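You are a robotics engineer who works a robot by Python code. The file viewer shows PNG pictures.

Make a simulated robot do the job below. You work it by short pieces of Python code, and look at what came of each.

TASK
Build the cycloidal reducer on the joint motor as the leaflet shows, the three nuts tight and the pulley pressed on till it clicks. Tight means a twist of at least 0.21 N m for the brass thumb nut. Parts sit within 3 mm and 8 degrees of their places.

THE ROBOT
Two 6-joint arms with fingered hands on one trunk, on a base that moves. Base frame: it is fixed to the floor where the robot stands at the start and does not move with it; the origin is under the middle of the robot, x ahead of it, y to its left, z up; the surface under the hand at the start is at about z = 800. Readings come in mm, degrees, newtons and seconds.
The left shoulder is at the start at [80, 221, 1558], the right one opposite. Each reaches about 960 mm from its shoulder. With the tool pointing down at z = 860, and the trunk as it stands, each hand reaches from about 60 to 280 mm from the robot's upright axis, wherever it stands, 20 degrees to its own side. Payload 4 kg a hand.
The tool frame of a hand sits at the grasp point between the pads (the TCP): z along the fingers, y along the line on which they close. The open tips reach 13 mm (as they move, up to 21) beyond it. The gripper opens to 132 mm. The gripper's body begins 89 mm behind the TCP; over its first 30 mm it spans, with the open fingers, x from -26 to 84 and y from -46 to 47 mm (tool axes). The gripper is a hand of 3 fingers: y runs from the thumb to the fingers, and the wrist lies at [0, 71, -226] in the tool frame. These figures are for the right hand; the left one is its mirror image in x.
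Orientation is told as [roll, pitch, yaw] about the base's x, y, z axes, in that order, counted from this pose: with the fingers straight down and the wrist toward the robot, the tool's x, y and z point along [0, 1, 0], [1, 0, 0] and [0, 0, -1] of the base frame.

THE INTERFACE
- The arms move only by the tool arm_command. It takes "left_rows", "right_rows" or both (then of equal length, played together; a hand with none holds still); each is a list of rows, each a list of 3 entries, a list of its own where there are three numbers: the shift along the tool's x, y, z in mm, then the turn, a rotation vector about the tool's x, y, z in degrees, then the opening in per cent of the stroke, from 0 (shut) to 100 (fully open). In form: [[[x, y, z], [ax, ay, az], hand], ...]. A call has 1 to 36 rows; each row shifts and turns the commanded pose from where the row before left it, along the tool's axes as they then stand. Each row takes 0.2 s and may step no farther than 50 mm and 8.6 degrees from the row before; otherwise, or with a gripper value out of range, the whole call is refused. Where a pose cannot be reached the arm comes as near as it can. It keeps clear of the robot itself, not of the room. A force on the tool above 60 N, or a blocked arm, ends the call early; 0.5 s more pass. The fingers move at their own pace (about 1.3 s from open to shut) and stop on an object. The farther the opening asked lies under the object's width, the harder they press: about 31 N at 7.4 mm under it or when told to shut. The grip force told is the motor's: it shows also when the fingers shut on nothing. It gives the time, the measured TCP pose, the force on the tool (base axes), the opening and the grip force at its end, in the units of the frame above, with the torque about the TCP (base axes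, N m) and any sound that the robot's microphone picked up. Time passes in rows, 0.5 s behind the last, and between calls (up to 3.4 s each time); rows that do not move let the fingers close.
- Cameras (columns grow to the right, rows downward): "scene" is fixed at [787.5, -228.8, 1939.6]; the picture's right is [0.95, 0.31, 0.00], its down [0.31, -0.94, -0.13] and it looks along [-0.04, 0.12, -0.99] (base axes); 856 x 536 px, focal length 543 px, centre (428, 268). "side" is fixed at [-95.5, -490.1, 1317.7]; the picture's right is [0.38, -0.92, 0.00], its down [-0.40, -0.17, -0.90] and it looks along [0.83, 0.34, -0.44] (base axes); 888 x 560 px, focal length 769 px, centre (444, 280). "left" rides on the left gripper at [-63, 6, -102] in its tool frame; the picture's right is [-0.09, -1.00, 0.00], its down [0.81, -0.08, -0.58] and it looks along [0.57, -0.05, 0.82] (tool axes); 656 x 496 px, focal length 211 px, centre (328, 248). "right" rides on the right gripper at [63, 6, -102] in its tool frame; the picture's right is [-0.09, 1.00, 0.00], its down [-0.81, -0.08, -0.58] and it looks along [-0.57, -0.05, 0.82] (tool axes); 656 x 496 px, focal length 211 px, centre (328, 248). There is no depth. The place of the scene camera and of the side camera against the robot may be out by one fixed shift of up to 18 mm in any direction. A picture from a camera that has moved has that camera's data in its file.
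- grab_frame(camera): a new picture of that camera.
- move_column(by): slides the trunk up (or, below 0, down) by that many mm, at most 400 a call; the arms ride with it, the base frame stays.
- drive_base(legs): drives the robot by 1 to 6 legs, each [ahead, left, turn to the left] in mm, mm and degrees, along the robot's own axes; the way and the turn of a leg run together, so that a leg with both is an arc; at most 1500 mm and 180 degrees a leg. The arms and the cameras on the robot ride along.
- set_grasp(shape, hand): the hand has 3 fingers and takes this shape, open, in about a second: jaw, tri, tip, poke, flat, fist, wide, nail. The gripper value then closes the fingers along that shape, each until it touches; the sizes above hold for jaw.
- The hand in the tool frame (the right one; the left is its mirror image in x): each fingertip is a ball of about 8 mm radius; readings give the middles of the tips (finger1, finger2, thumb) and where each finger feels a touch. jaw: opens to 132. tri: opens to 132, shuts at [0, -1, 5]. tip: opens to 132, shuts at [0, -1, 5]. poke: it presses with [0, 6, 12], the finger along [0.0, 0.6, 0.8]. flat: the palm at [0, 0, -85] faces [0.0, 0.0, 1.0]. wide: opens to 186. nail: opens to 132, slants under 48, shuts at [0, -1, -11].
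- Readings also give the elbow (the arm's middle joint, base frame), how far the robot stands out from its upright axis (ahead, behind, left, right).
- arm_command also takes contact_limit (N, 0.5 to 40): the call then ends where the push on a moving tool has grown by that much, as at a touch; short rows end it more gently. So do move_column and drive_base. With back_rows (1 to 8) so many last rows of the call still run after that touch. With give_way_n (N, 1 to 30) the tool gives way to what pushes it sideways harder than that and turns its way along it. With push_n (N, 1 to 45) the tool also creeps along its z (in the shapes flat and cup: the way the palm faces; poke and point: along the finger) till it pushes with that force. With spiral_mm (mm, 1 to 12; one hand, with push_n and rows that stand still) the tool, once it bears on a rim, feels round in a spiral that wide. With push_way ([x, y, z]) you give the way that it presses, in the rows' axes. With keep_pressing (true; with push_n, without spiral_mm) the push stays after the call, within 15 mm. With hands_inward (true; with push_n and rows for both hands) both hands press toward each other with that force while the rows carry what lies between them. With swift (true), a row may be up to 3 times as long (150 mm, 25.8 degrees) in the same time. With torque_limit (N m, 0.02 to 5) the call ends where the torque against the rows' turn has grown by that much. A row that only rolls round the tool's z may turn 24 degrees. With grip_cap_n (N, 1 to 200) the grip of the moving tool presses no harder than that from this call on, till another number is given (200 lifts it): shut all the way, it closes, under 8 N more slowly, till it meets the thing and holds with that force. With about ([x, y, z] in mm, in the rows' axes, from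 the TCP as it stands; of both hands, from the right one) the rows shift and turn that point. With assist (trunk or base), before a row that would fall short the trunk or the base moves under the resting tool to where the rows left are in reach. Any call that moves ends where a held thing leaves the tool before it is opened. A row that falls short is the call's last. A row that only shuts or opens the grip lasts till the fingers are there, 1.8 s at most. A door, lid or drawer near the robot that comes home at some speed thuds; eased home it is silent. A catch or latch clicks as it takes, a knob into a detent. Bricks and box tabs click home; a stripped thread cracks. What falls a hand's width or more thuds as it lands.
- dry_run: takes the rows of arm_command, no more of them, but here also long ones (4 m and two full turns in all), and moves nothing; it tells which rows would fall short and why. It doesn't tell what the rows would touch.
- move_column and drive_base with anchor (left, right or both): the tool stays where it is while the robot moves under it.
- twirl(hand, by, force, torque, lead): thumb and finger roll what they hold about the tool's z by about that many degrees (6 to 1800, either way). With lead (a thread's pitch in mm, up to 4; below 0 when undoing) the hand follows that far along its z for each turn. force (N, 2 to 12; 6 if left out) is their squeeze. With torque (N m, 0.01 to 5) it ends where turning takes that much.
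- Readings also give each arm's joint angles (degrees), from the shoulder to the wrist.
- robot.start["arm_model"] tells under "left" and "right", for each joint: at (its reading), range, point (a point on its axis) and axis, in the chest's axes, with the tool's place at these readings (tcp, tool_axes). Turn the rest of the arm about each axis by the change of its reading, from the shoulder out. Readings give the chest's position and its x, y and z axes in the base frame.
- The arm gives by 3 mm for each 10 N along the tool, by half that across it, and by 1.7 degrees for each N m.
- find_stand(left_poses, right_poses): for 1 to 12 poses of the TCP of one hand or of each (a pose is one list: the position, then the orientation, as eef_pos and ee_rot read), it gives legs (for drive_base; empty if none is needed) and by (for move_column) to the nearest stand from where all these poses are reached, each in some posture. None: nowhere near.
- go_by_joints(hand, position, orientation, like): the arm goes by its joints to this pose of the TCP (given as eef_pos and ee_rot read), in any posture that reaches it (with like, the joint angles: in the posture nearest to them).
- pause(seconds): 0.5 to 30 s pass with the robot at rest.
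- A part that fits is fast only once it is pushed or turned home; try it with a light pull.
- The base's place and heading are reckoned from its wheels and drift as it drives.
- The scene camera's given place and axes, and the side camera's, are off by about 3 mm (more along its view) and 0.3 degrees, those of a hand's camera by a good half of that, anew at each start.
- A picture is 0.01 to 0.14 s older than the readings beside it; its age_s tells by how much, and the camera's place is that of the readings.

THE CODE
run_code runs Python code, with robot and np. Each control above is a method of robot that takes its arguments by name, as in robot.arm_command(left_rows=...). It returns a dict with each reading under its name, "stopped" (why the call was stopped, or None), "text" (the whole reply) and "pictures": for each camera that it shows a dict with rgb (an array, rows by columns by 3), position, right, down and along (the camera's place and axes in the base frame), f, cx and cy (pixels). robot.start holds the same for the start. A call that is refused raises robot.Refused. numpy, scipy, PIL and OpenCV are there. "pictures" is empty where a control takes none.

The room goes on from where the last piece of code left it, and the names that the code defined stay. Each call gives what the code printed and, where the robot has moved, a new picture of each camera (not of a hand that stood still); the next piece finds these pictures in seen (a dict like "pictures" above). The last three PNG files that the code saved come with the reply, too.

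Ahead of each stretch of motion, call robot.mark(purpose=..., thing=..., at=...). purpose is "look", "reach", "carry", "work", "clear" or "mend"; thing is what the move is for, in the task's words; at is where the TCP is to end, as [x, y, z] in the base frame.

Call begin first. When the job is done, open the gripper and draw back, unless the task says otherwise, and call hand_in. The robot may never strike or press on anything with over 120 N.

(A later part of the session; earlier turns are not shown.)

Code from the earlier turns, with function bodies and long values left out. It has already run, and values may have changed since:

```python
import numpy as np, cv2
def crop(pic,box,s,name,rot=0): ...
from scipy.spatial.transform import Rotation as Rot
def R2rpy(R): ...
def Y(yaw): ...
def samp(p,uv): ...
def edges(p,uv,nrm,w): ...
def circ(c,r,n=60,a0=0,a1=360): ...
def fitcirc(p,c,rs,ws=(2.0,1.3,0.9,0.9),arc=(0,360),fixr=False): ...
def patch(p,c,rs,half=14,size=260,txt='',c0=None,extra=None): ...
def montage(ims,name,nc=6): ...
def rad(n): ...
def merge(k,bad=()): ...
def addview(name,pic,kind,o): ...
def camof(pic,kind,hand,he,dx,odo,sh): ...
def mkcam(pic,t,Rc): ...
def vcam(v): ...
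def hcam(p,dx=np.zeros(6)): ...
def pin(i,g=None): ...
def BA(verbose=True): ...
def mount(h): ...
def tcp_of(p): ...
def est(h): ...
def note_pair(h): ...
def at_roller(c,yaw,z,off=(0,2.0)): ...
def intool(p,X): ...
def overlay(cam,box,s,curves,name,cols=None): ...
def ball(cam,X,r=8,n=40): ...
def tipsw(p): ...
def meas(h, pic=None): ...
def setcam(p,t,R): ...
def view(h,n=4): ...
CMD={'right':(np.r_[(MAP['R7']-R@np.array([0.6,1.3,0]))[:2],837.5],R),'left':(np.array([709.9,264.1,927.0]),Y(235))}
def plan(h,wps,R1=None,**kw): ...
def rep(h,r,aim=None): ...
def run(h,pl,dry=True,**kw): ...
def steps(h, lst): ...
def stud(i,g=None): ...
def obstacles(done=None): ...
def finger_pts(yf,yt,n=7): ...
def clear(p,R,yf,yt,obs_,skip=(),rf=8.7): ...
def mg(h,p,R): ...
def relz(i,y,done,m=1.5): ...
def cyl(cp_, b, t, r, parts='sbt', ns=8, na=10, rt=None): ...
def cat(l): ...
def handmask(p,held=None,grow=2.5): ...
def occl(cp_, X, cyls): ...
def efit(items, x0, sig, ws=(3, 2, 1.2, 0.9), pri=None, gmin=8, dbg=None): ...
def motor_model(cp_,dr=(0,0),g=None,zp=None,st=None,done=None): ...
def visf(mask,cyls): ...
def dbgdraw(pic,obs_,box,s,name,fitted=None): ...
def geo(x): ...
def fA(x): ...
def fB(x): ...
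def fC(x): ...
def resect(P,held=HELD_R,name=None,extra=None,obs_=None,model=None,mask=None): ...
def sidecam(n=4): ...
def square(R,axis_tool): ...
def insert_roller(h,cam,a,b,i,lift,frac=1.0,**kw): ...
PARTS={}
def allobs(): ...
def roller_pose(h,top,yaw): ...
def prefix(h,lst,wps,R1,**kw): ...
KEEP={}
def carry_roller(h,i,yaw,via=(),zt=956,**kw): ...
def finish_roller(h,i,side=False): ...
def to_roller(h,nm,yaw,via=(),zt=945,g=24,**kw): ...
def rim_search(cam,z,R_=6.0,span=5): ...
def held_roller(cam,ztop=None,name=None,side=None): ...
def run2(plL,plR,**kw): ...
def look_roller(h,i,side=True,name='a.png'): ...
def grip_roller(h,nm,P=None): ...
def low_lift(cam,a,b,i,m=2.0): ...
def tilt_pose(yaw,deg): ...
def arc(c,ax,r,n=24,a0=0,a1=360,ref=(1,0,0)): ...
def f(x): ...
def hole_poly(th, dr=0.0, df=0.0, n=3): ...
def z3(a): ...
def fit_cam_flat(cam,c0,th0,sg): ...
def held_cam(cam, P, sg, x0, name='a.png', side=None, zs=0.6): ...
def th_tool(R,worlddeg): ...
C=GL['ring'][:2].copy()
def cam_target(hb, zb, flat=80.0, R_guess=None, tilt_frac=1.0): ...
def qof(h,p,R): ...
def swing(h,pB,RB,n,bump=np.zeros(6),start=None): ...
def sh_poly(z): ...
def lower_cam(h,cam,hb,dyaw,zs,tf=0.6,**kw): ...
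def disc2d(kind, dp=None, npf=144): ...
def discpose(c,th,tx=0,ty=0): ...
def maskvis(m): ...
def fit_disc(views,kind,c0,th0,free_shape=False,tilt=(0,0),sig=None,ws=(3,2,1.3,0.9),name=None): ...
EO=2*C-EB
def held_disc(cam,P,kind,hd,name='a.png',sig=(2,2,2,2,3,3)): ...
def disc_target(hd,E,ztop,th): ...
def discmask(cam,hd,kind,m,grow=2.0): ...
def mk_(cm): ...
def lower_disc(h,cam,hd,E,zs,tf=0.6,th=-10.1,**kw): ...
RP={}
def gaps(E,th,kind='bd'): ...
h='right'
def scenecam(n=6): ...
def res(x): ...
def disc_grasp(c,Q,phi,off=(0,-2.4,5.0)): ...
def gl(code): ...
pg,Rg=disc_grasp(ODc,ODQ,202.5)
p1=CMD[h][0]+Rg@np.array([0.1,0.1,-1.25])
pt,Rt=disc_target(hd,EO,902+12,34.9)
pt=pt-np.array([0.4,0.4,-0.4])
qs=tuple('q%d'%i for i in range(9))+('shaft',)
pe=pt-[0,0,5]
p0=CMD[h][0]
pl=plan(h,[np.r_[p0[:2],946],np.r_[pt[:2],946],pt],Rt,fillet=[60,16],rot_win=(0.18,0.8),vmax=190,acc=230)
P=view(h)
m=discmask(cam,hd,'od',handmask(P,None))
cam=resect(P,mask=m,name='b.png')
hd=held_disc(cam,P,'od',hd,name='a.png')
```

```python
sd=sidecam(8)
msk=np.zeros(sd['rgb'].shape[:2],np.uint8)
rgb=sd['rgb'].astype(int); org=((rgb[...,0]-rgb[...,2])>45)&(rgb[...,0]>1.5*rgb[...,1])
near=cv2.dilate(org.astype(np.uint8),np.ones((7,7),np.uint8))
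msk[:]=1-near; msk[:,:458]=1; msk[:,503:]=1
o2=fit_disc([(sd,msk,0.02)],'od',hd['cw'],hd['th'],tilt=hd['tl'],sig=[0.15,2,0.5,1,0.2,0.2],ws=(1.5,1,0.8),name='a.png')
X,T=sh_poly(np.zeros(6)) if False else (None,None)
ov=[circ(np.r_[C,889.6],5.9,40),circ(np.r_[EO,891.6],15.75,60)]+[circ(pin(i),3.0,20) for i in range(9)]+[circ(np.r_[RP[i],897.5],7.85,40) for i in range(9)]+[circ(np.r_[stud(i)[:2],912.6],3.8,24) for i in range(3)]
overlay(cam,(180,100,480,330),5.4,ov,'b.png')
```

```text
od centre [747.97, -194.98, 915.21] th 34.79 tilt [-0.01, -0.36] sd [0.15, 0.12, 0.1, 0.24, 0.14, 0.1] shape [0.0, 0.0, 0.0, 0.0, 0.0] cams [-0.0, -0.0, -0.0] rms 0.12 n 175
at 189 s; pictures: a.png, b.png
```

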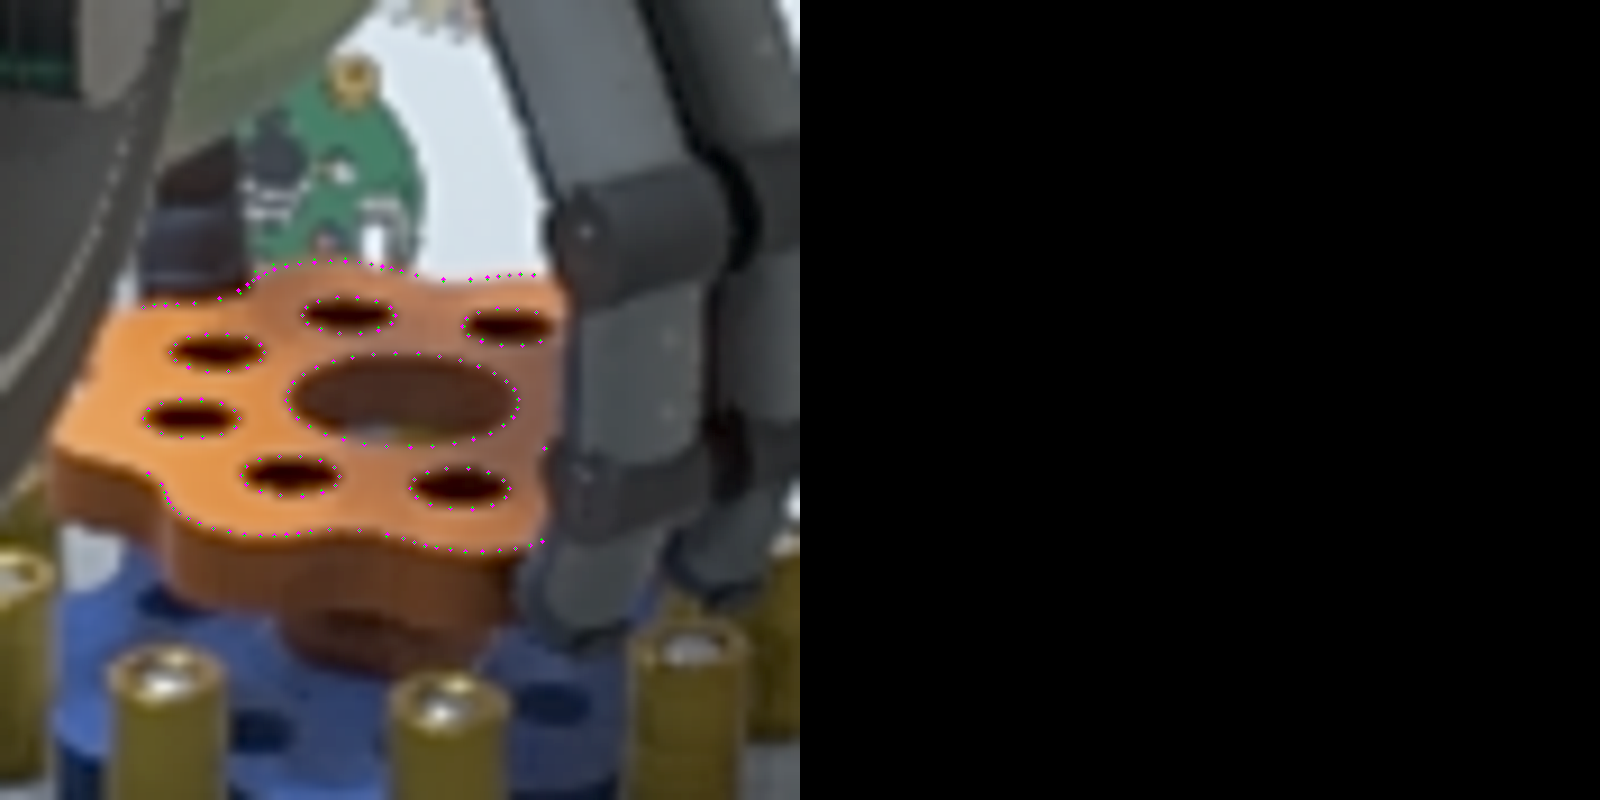

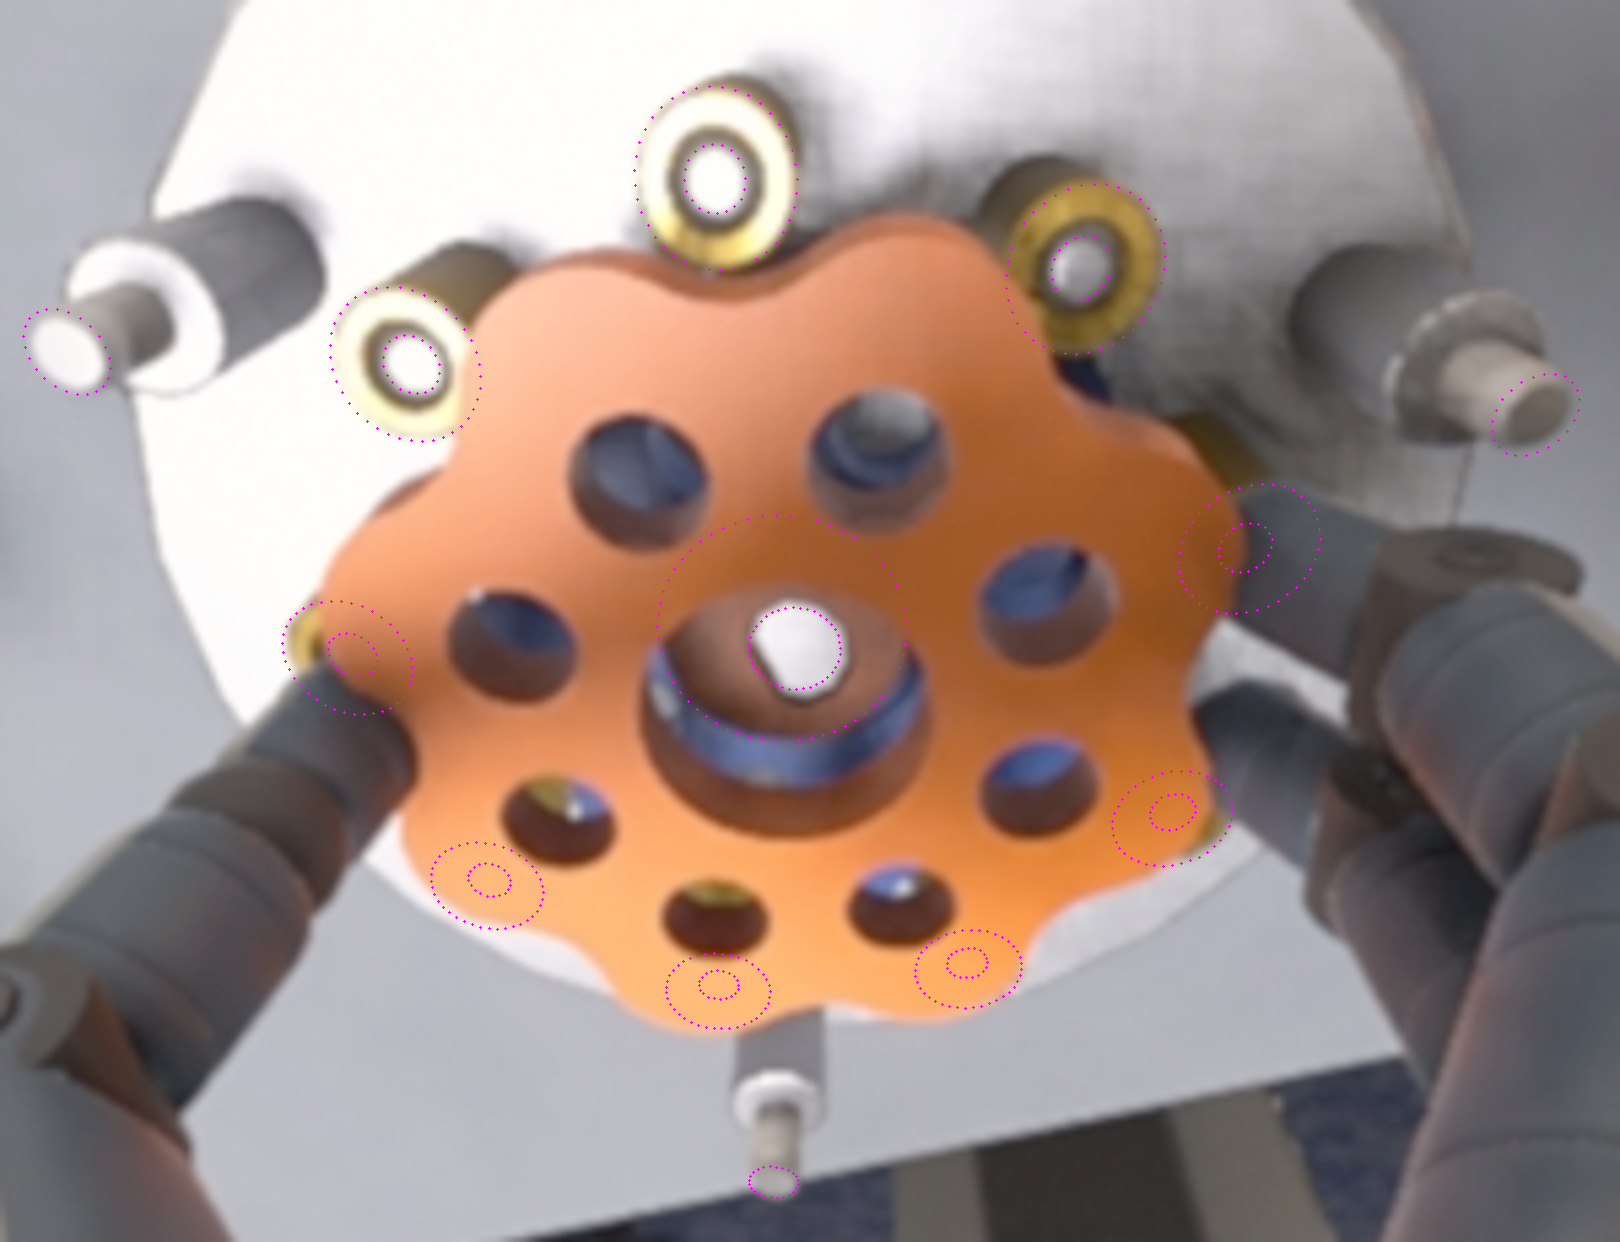

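```python
EOa=np.array([747.7,-193.6])
r=lower_disc(h,cam,hd,EOa,[902.2,901.0,900.0,899.2,898.6],tf=0.6,th=34.9,contact_limit=1.5,grip_cap_n=8)
def look_disc(hd,name=None):
    P=view(h); cam=hcam(P); cam['tcp']=P['tcp']
    m=discmask(cam,hd,'od',handmask(P,None))
    cam=resect(P,mask=m)
    hd=held_disc(cam,P,'od',hd,name=name)
    sd=sidecam(6); rgb=sd['rgb'].astype(int); org=((rgb[...,0]-rgb[...,2])>45)&(rgb[...,0]>1.5*rgb[...,1])
    msk=(1-cv2.dilate(org.astype(np.uint8),np.ones((7,7),np.uint8))).astype(np.uint8); msk[:,:458]=1; msk[:,503:]=1
    o2=fit_disc([(sd,msk,0.02)],'od',hd['cw'],hd['th'],tilt=hd['tl'],sig=[0.15,2,0.5,1,0.2,0.2],ws=(1.5,1,0.8))
    print('off',np.round(hd['cw'][:2]-EO,2), 'gaps',np.round(gaps(hd['cw'][:2],hd['th'],'od'),2))
    crop(sd,(430,215,560,320),8,'b.png')
    return P,cam,hd
P,cam,hd=look_disc(hd,'a.png')
```

```text
t 191.0 right meas [746.4, -196.2, 914.5] rpy [0.5, 0.9, -122.7] meas-aim [-0.3, -0.3, 0.3] F [0.4, -0.1, -1.3] T [-0.01, 0.0, -0.03] gap 86.0 grip 8.5 tips [[11.9, 50.7, 4.9], [-12.4, 51.4, 5.0], [0.2, -51.7, 3.5]] STOP stopped in row 5 (right hand): the force on the tool changed by as much as was asked; the commanded pose now lies on the row's line, as far along as the tool got {'right_touch': [[13.2, 46.2, 5.8], [-12.4, 44.4, 6.1], [1.3, -44.9, 3.6]], 'stopped in row 5 (right hand)': "the force on the tool changed by as much as was asked; the commanded pose now lies on the row's line, as far along as the tool got"}
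resect [0.39, -0.13, 0.68, -0.01, 0.0, -0.14, -0.16, -0.13] sd [0.2, 0.22, 0.19] rms 0.16 n 147 tcp [746.85, -196.26, 915.16] rpy [0.55, 0.86, -122.79] tcp-cmd [0.48, -0.03, 0.67]
od centre [747.83, -193.93, 911.87] th 34.87 tilt [-0.16, -0.74] sd [0.04, 0.05, 0.1, 0.07, 0.14, 0.13] shape [0.0, 0.0, 0.0, 0.0, 0.0] cams [0.0, -0.0, -0.0] rms 0.15 n 257
in tool [-0.47, -2.44, 3.32] tilt in tool [-0.16, -0.6]
od centre [747.83, -193.52, 911.95] th 34.72 tilt [-0.23, -0.77] sd [0.15, 0.12, 0.1, 0.23, 0.14, 0.1] shape [0.0, 0.0, 0.0, 0.0, 0.0] cams [-0.0, -0.0, -0.0] rms 0.12 n 179
off [ 0.1 -0.3] gaps [0.9 1.  0.9 0.9 0.3 0.4 0.4 0.5 0.8]
at 191 s; pictures: scene, right, side, a.png, b.png
```

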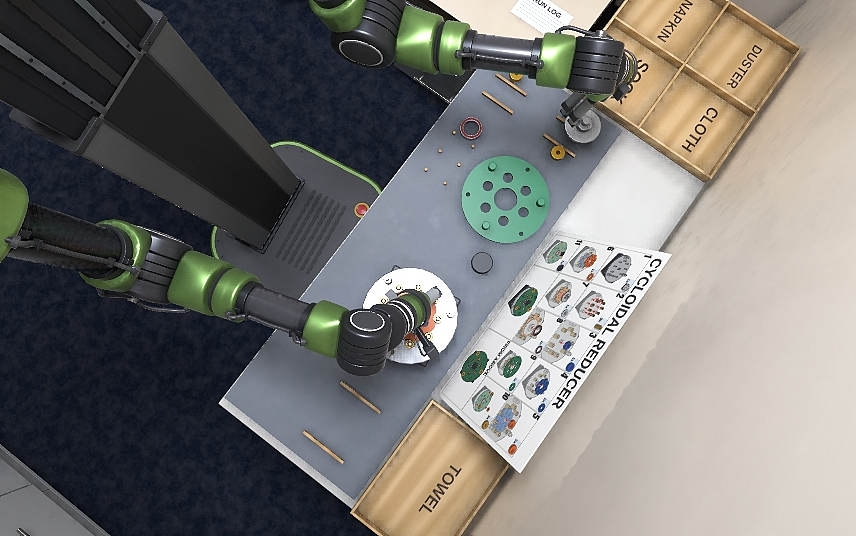

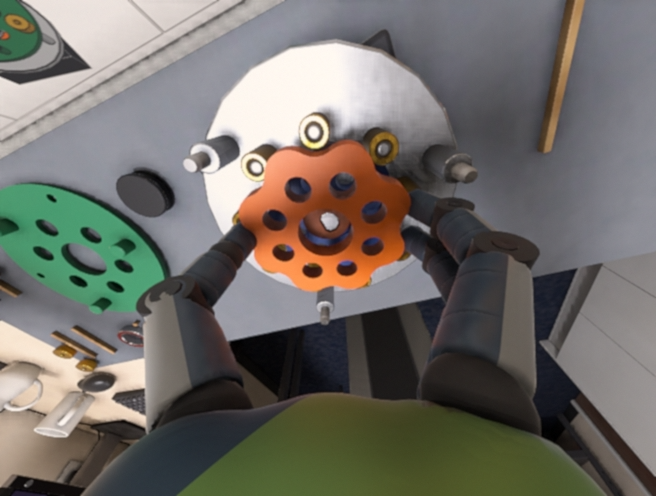

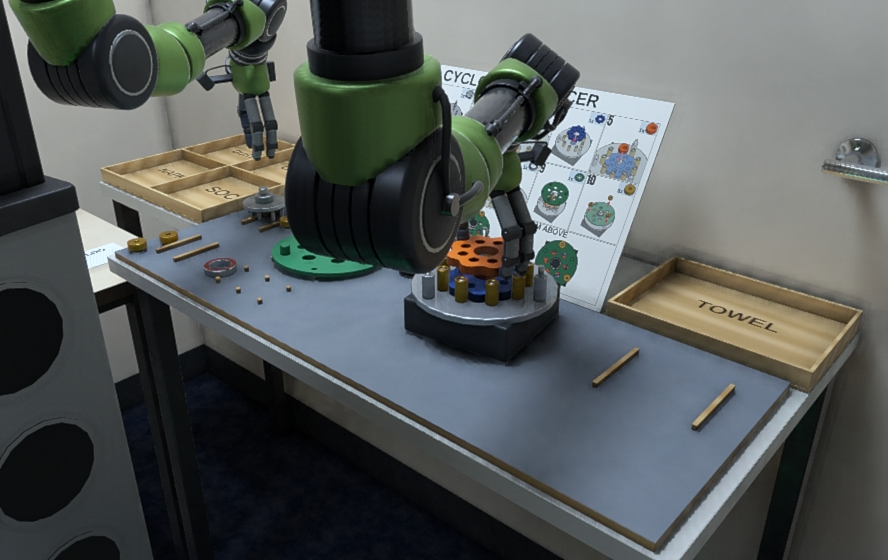

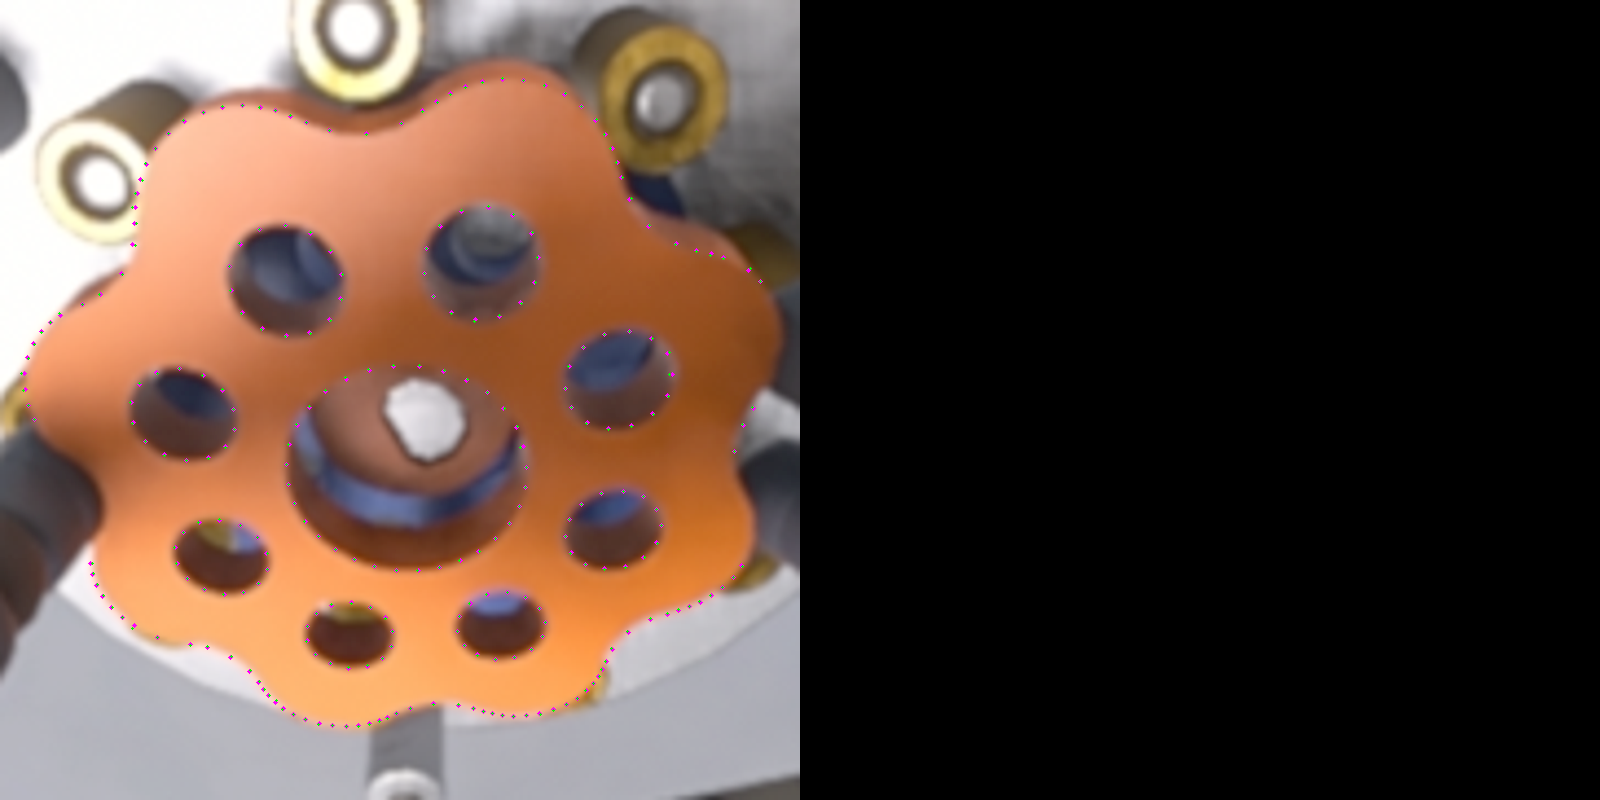

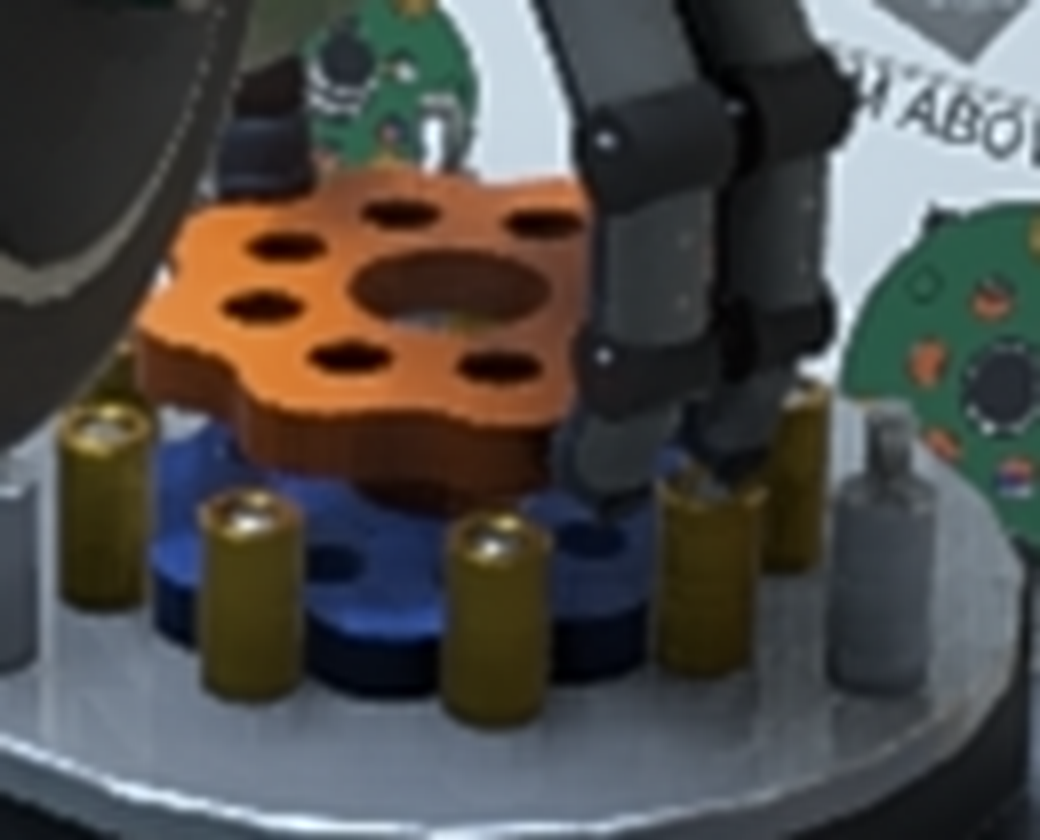

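```python
p0,Rc=CMD[h]
r=run(h,steps(h,[(p0-[0,0,z],Rc,0) for z in (0.8,1.6,2.2,2.7,3.1)]),contact_limit=2.5)
P,cam,hd=look_disc(hd,None)
```

```text
t 192.2 right meas [746.5, -196.3, 914.4] rpy [0.6, 0.8, -122.7] meas-aim [0.1, -0.1, 3.0] F [-0.5, -0.3, 0.1] T [-0.03, 0.01, -0.08] gap 86.0 grip 8.1 tips [[11.9, 50.7, 4.9], [-12.4, 51.4, 5.0], [-0.3, -50.9, 4.2]] STOP stopped in row 4 (right hand): the force on the tool changed by as much as was asked; the commanded pose now lies on the row's line, as far along as the tool got {'right_touch': [[12.9, 46.2, 5.3], [-12.4, 44.9, 6.6], [1.2, -45.3, 4.4]], 'stopped in row 4 (right hand)': "the force on the tool changed by as much as was asked; the commanded pose now lies on the row's line, as far along as the tool got"}
resect [0.55, -0.23, 0.78, 0.02, 0.01, -0.14, -0.17, -0.14] sd [0.2, 0.21, 0.19] rms 0.17 n 146 tcp [747.11, -196.42, 915.17] rpy [0.54, 0.83, -122.79] tcp-cmd [0.64, -0.07, 0.8]
od centre [748.09, -194.13, 912.04] th 34.86 tilt [-0.36, -0.92] sd [0.04, 0.05, 0.1, 0.07, 0.13, 0.12] shape [0.0, 0.0, 0.0, 0.0, 0.0] cams [0.0, 0.0, -0.0] rms 0.14 n 259
in tool [-0.44, -2.4, 3.16] tilt in tool [-0.43, -0.63]
od centre [748.08, -193.66, 911.87] th 34.68 tilt [-0.39, -0.9] sd [0.15, 0.12, 0.1, 0.23, 0.15, 0.1] shape [0.0, 0.0, 0.0, 0.0, 0.0] cams [0.0, -0.0, 0.0] rms 0.12 n 177
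off [ 0.3 -0.5] gaps [1.3 1.3 1.1 0.8 0.  0.3 0.4 0.7 1.1]
at 192 s; pictures: scene, side, b.png
```

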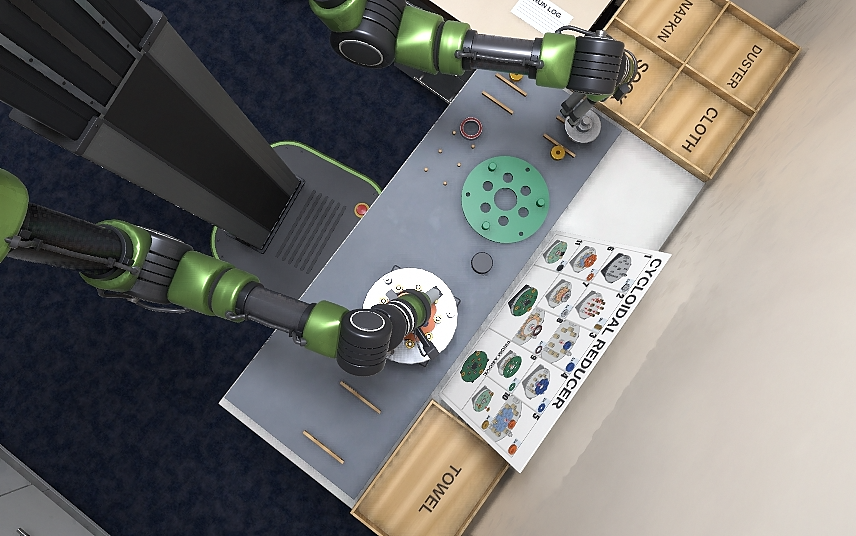

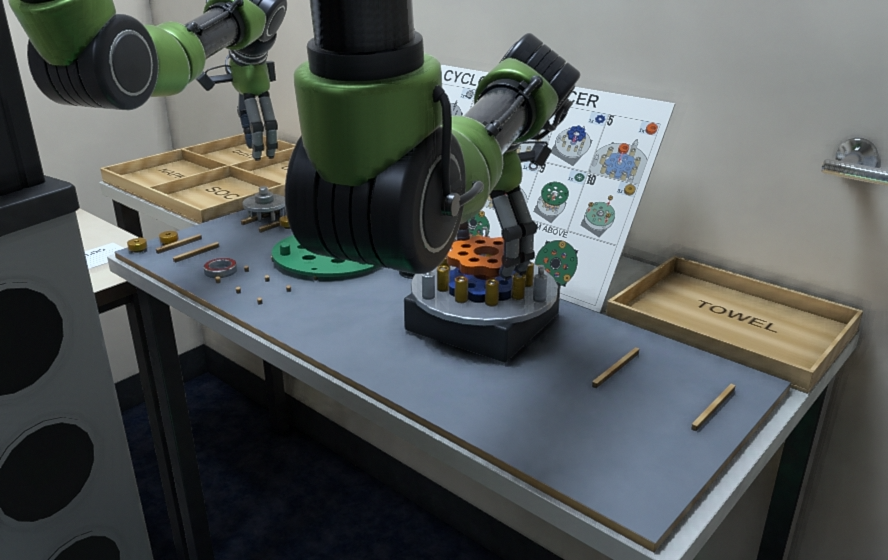

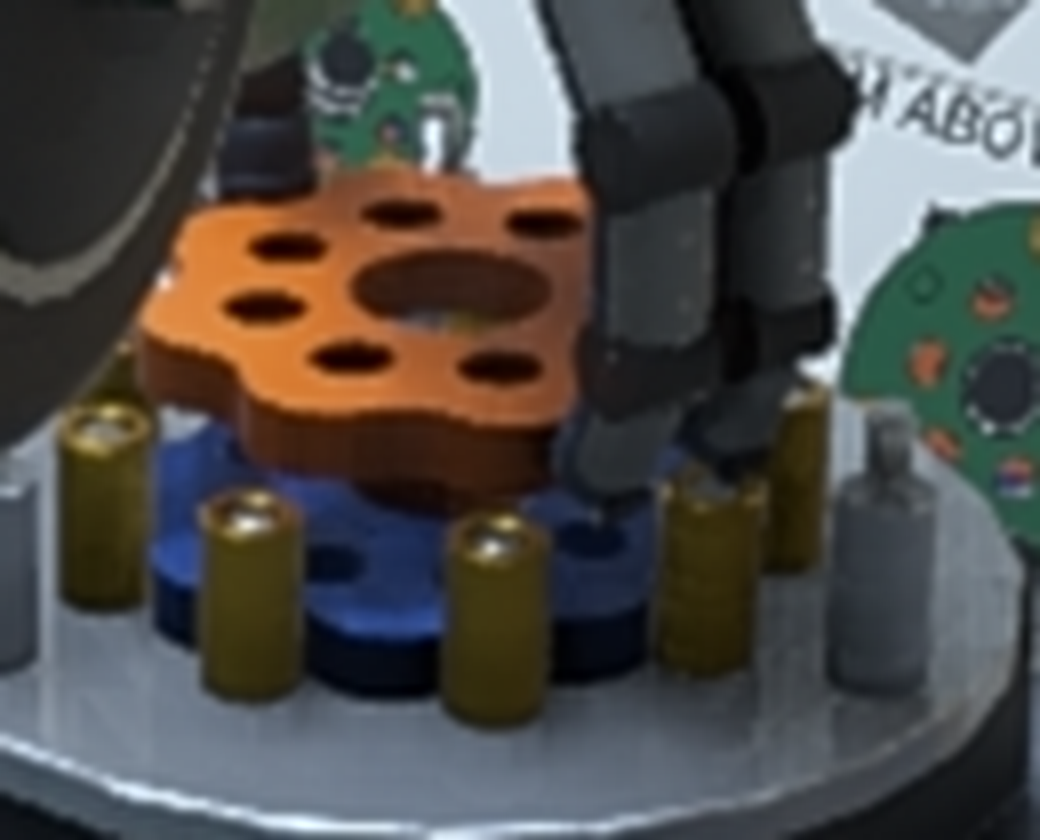

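```python
cw=hd['cw'].copy(); cw[1]+=0.2
t,R=cam['tcp']; p0,Rc=CMD[h]
dR=Rot.from_rotvec(np.radians([0.1,0.95,0.05])).as_matrix()
shift=np.r_[np.array([747.55,-193.55])-cw[:2],-0.2]
# turn about the disc's centre, and shift
c_t=R@hd['c']; p1=p0+c_t-dR@c_t+shift; print(shift,p1-p0)
r=run(h,steps(h,[((p0+p1)/2,Rot.from_rotvec(np.radians([0.05,0.48,0.02])).as_matrix()@Rc,0),(p1,dR@Rc,0)]),grip_cap_n=4)
P,cam,hd=look_disc(hd,None)
```

```text
[-0.5  0.4 -0.2] [-0.5  0.4 -0.2]
t 193.2 right meas [745.5, -195.4, 914.8] rpy [-0.6, 0.2, -122.7] meas-aim [-0.5, 0.6, 0.7] F [-0.7, -0.1, -0.3] T [-0.01, -0.01, -0.02] gap 87.0 grip 4.2 tips [[11.9, 50.7, 4.9], [-12.4, 51.4, 5.0], [-0.3, -52.1, 3.2]] {'right_touch': [[12.1, 45.2, 5.0], [-13.4, 44.8, 6.2], [1.6, -45.3, 4.3]]}
resect [-0.02, 0.04, 0.39, 0.01, -0.06, -0.12, -0.18, -0.18] sd [0.19, 0.21, 0.19] rms 0.17 n 151 tcp [745.64, -195.25, 915.19] rpy [-0.54, 0.28, -122.81] tcp-cmd [-0.35, 0.72, 1.0]
od centre [746.76, -192.61, 911.63] th 34.83 tilt [0.11, 0.88] sd [0.04, 0.04, 0.1, 0.07, 0.13, 0.13] shape [0.0, 0.0, 0.0, 0.0, 0.0] cams [-0.0, -0.0, 0.0] rms 0.14 n 260
in tool [-0.46, -2.8, 3.58] tilt in tool [0.26, -0.66]
od centre [746.75, -192.21, 911.57] th 34.85 tilt [0.09, 0.75] sd [0.15, 0.12, 0.1, 0.24, 0.14, 0.1] shape [0.0, 0.0, 0.0, 0.0, 0.0] cams [0.0, -0.0, 0.0] rms 0.13 n 180
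off [-1.  1.] gaps [-0.7 -0.7 -0.3  1.   2.   1.4  0.6 -0.2 -0.5]
at 193 s; pictures: scene, side, b.png
```

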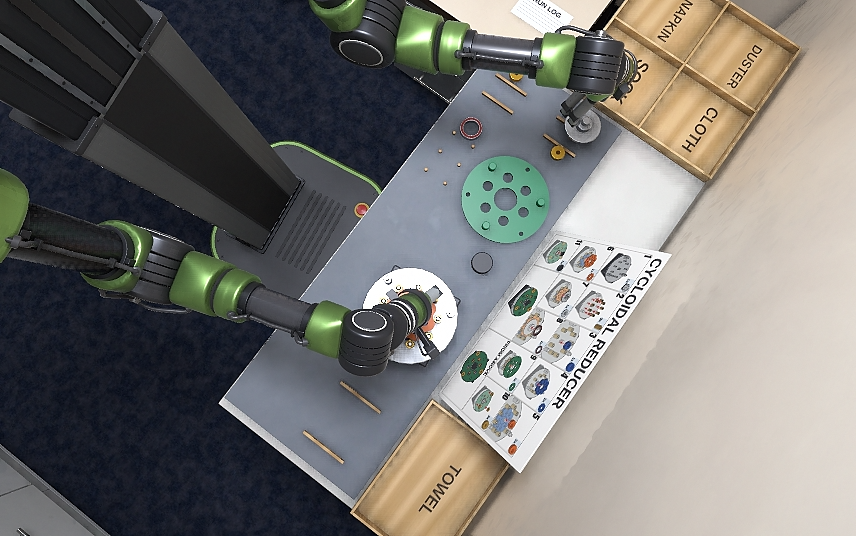

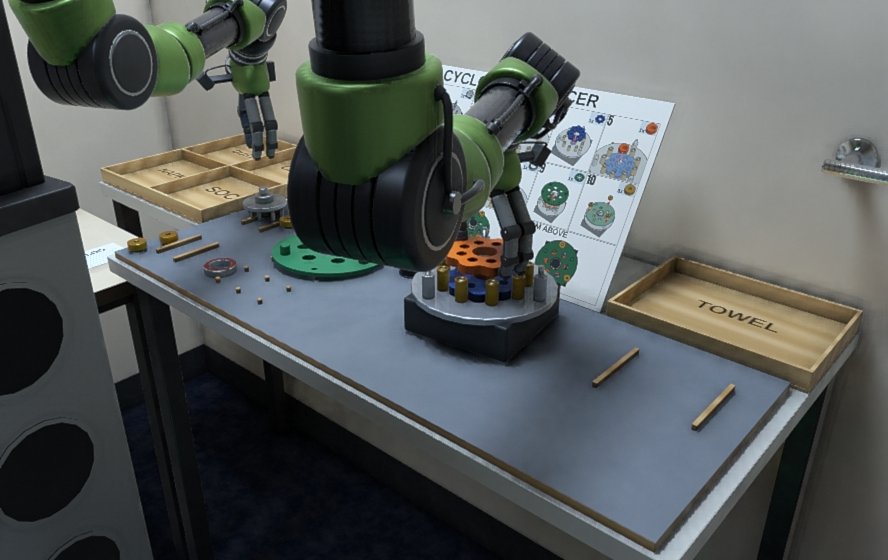

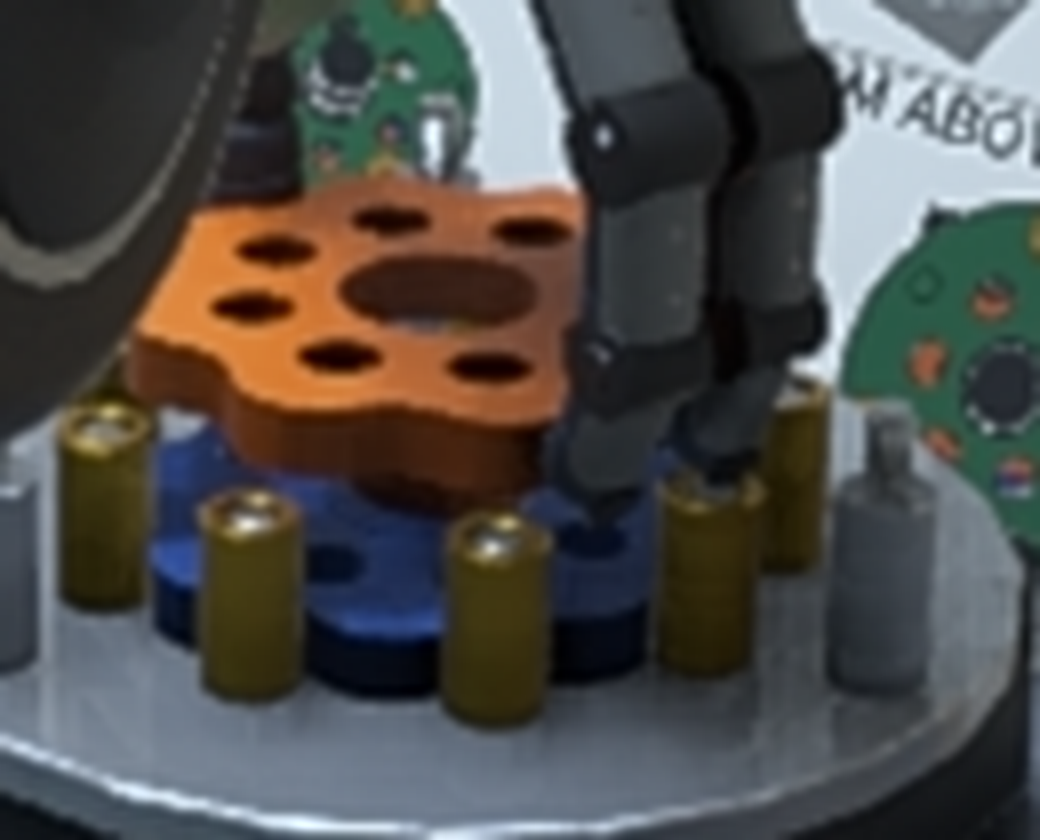

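```python
p0,Rc=CMD[h]
r=run(h,steps(h,[(p0+np.array([0.5,-0.6,0]),Rc,0),(p0+np.array([0.95,-1.15,0]),Rc,0)]))
P,cam,hd=look_disc(hd,None)
```

```text
t 193.9 right meas [747.9, -195.8, 914.2] rpy [-0.5, 0.3, -122.7] meas-aim [0.9, 1.3, 0.1] F [-0.2, 1.0, 0.1] T [-0.06, 0.03, -0.04] gap 86.7 grip 3.4 tips [[11.9, 50.7, 4.9], [-12.4, 51.4, 5.0], [-0.3, -52.1, 3.2]] {'right_touch': [[13.3, 48.5, 8.1], [-12.5, 45.4, 5.9], [1.4, -44.7, 3.8]]}
resect [-0.75, -0.27, 0.66, 0.0, 0.02, -0.13, -0.2, -0.12] sd [0.2, 0.21, 0.19] rms 0.17 n 142 tcp [747.16, -195.95, 914.92] rpy [-0.51, 0.25, -122.8] tcp-cmd [0.22, 1.16, 0.73]
od centre [748.26, -193.31, 911.57] th 34.87 tilt [0.14, 0.51] sd [0.04, 0.05, 0.1, 0.07, 0.13, 0.13] shape [0.0, 0.0, 0.0, 0.0, 0.0] cams [0.0, -0.0, -0.0] rms 0.15 n 256
in tool [-0.48, -2.8, 3.37] tilt in tool [0.0, -0.41]
od centre [748.26, -192.82, 911.57] th 34.89 tilt [0.1, 0.33] sd [0.15, 0.12, 0.1, 0.24, 0.15, 0.1] shape [0.0, 0.0, 0.0, 0.0, 0.0] cams [0.0, -0.0, -0.0] rms 0.13 n 175
off [0.5 0.3] gaps [0.9 0.6 0.2 0.2 0.5 1.1 1.1 1.1 1.1]
at 194 s; pictures: scene, side, b.png
```

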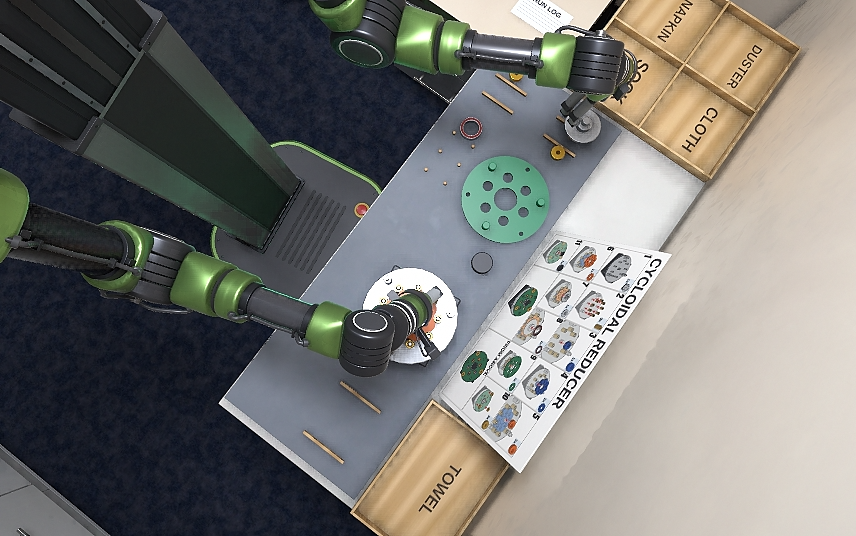

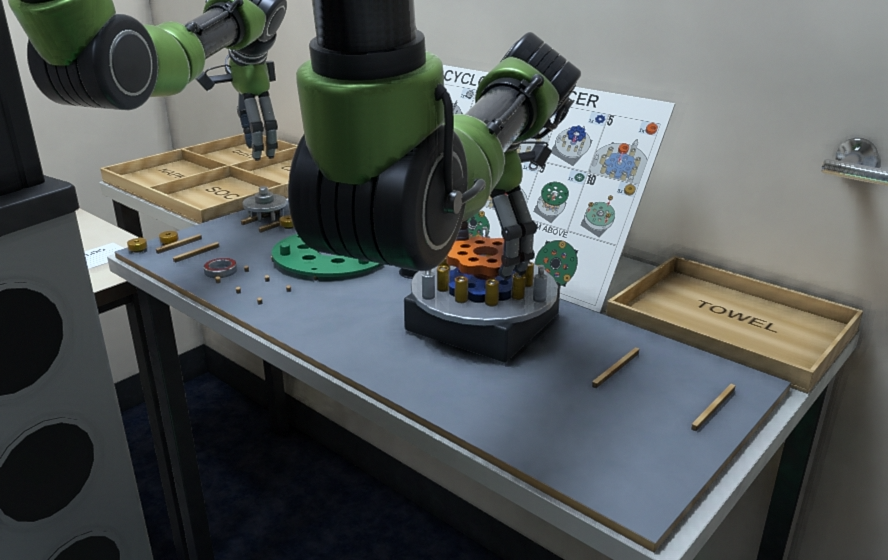

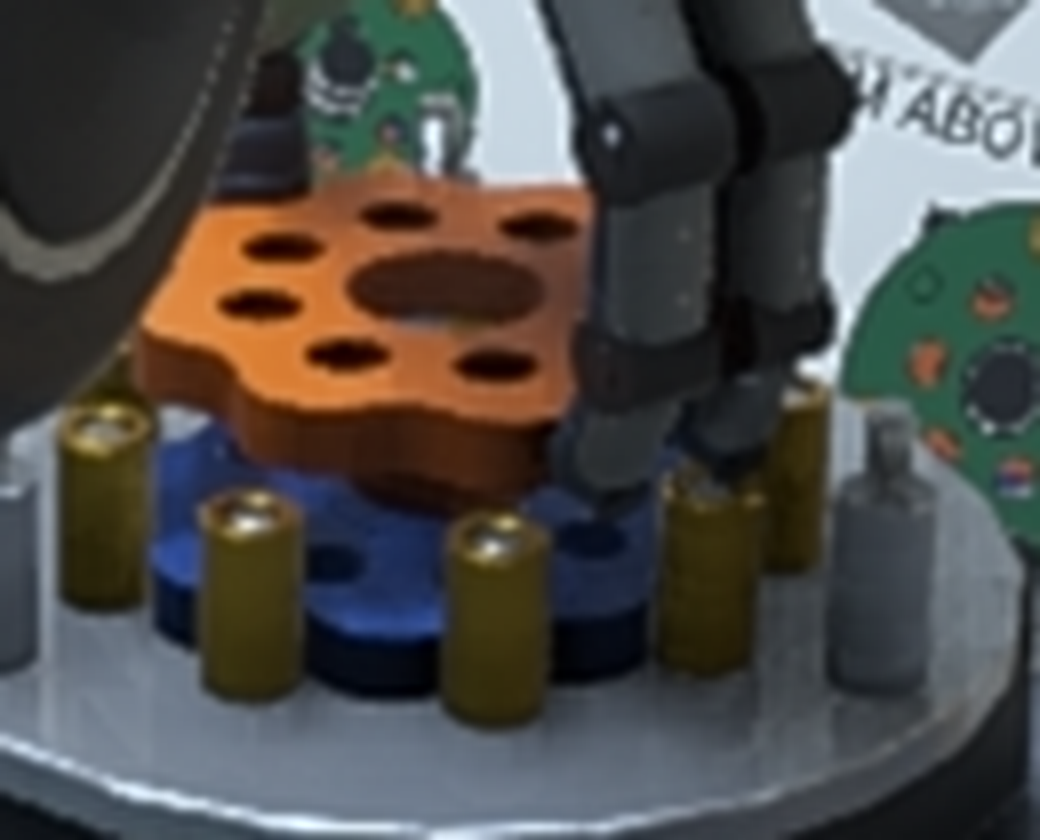

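```python
p0,Rc=CMD[h]
r=run(h,steps(h,[(p0+np.array([-0.35,-0.45,0]),Rc,0)]))
P,cam,hd=look_disc(hd,None)
```

```text
t 194.3 right meas [747.9, -195.8, 914.2] rpy [-0.5, 0.2, -122.7] meas-aim [1.3, 1.8, 0.0] F [-0.2, -0.4, -0.1] T [-0.07, -0.02, 0.0] gap 86.7 grip 4.0 tips [[11.9, 50.7, 4.9], [-12.4, 51.4, 5.0], [-0.3, -52.1, 3.2]] {'right_touch': [[12.6, 48.4, 7.4], [-12.1, 45.2, 6.2], [0.9, -44.3, 4.7]]}
resect [-0.8, -0.41, 0.65, 0.0, 0.01, -0.14, -0.2, -0.1] sd [0.2, 0.22, 0.19] rms 0.17 n 142 tcp [747.16, -196.06, 914.86] rpy [-0.5, 0.19, -122.81] tcp-cmd [0.57, 1.5, 0.67]
od centre [748.31, -193.45, 911.59] th 34.86 tilt [-0.01, 0.38] sd [0.04, 0.05, 0.1, 0.07, 0.13, 0.13] shape [0.0, 0.0, 0.0, 0.0, 0.0] cams [-0.0, 0.0, -0.0] rms 0.15 n 256
in tool [-0.42, -2.81, 3.28] tilt in tool [-0.18, -0.4]
od centre [748.3, -192.95, 911.49] th 34.77 tilt [-0.02, 0.28] sd [0.15, 0.12, 0.1, 0.23, 0.14, 0.1] shape [0.0, 0.0, 0.0, 0.0, 0.0] cams [0.0, -0.0, 0.0] rms 0.12 n 176
off [0.6 0.2] gaps [1.  0.8 0.4 0.2 0.3 1.  1.  1.1 1.2]
at 194 s; pictures: scene, side, b.png
```

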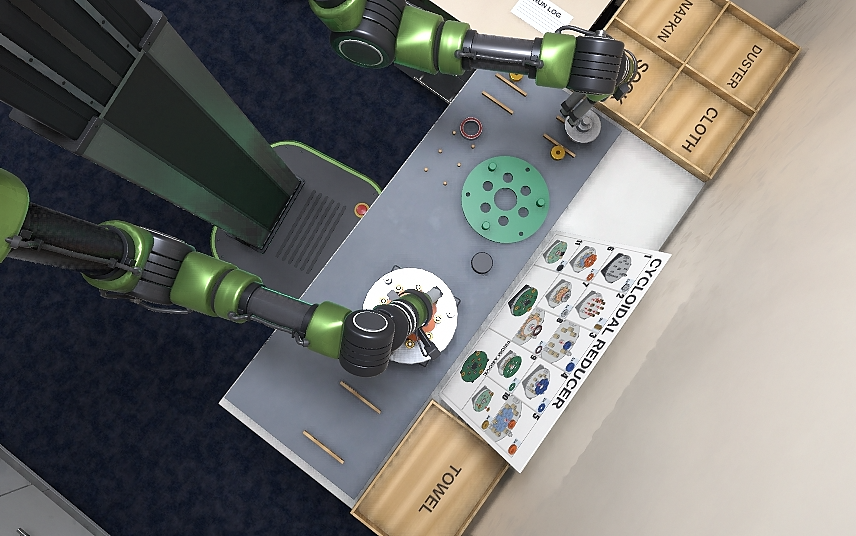

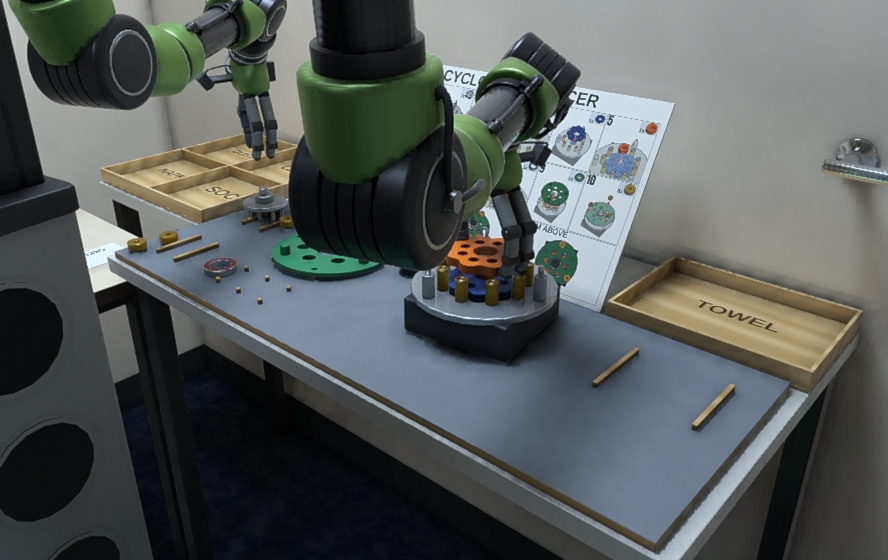

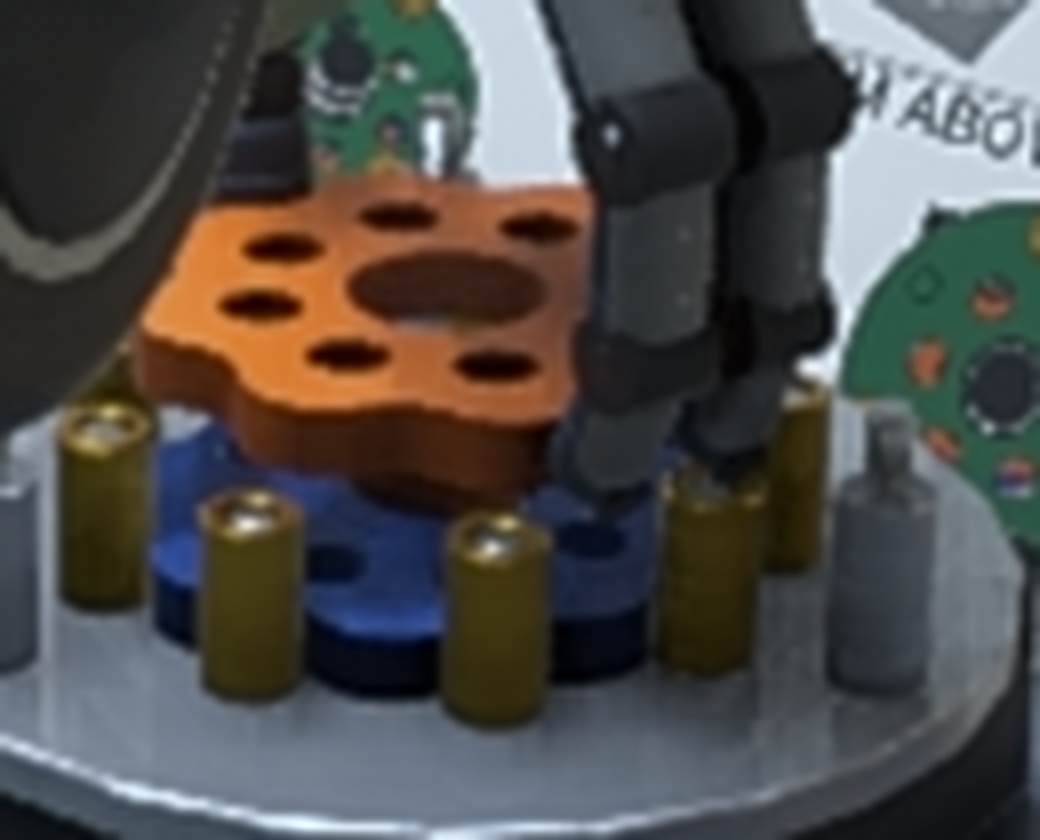

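```python
p0,Rc=CMD[h]
r=run(h,steps(h,[(p0+np.array([-0.6,-0.1,0]),Rc,0)]))
P,cam,hd=look_disc(hd,None)
```

```text
t 194.8 right meas [746.3, -196.4, 914.0] rpy [-0.6, 0.2, -122.6] meas-aim [0.3, 1.2, -0.2] F [0.0, 0.1, -1.1] T [-0.04, -0.02, 0.0] gap 86.7 grip 4.4 tips [[11.9, 50.7, 4.9], [-12.4, 51.4, 5.0], [-0.3, -52.1, 3.2]] {'right_touch': [[12.8, 45.6, 5.4], [-12.6, 45.2, 6.3], [0.5, -45.4, 4.6]]}
resect [0.31, 0.11, 0.8, -0.01, -0.01, -0.17, -0.15, -0.14] sd [0.2, 0.21, 0.19] rms 0.16 n 141 tcp [746.77, -196.18, 914.79] rpy [-0.53, 0.23, -122.82] tcp-cmd [0.78, 1.49, 0.6]
od centre [747.91, -193.51, 911.46] th 34.84 tilt [0.09, 0.51] sd [0.04, 0.05, 0.1, 0.07, 0.13, 0.13] shape [0.0, 0.0, 0.0, 0.0, 0.0] cams [0.0, -0.0, 0.0] rms 0.14 n 256
in tool [-0.46, -2.84, 3.34] tilt in tool [-0.05, -0.43]
od centre [747.91, -193.06, 911.57] th 34.86 tilt [0.04, 0.37] sd [0.15, 0.12, 0.1, 0.23, 0.14, 0.1] shape [0.0, 0.0, 0.0, 0.0, 0.0] cams [-0.0, -0.0, -0.0] rms 0.12 n 176
off [0.2 0.1] gaps [0.8 0.7 0.5 0.6 0.6 0.8 0.7 0.7 0.8]
at 195 s; pictures: scene, side, b.png
```

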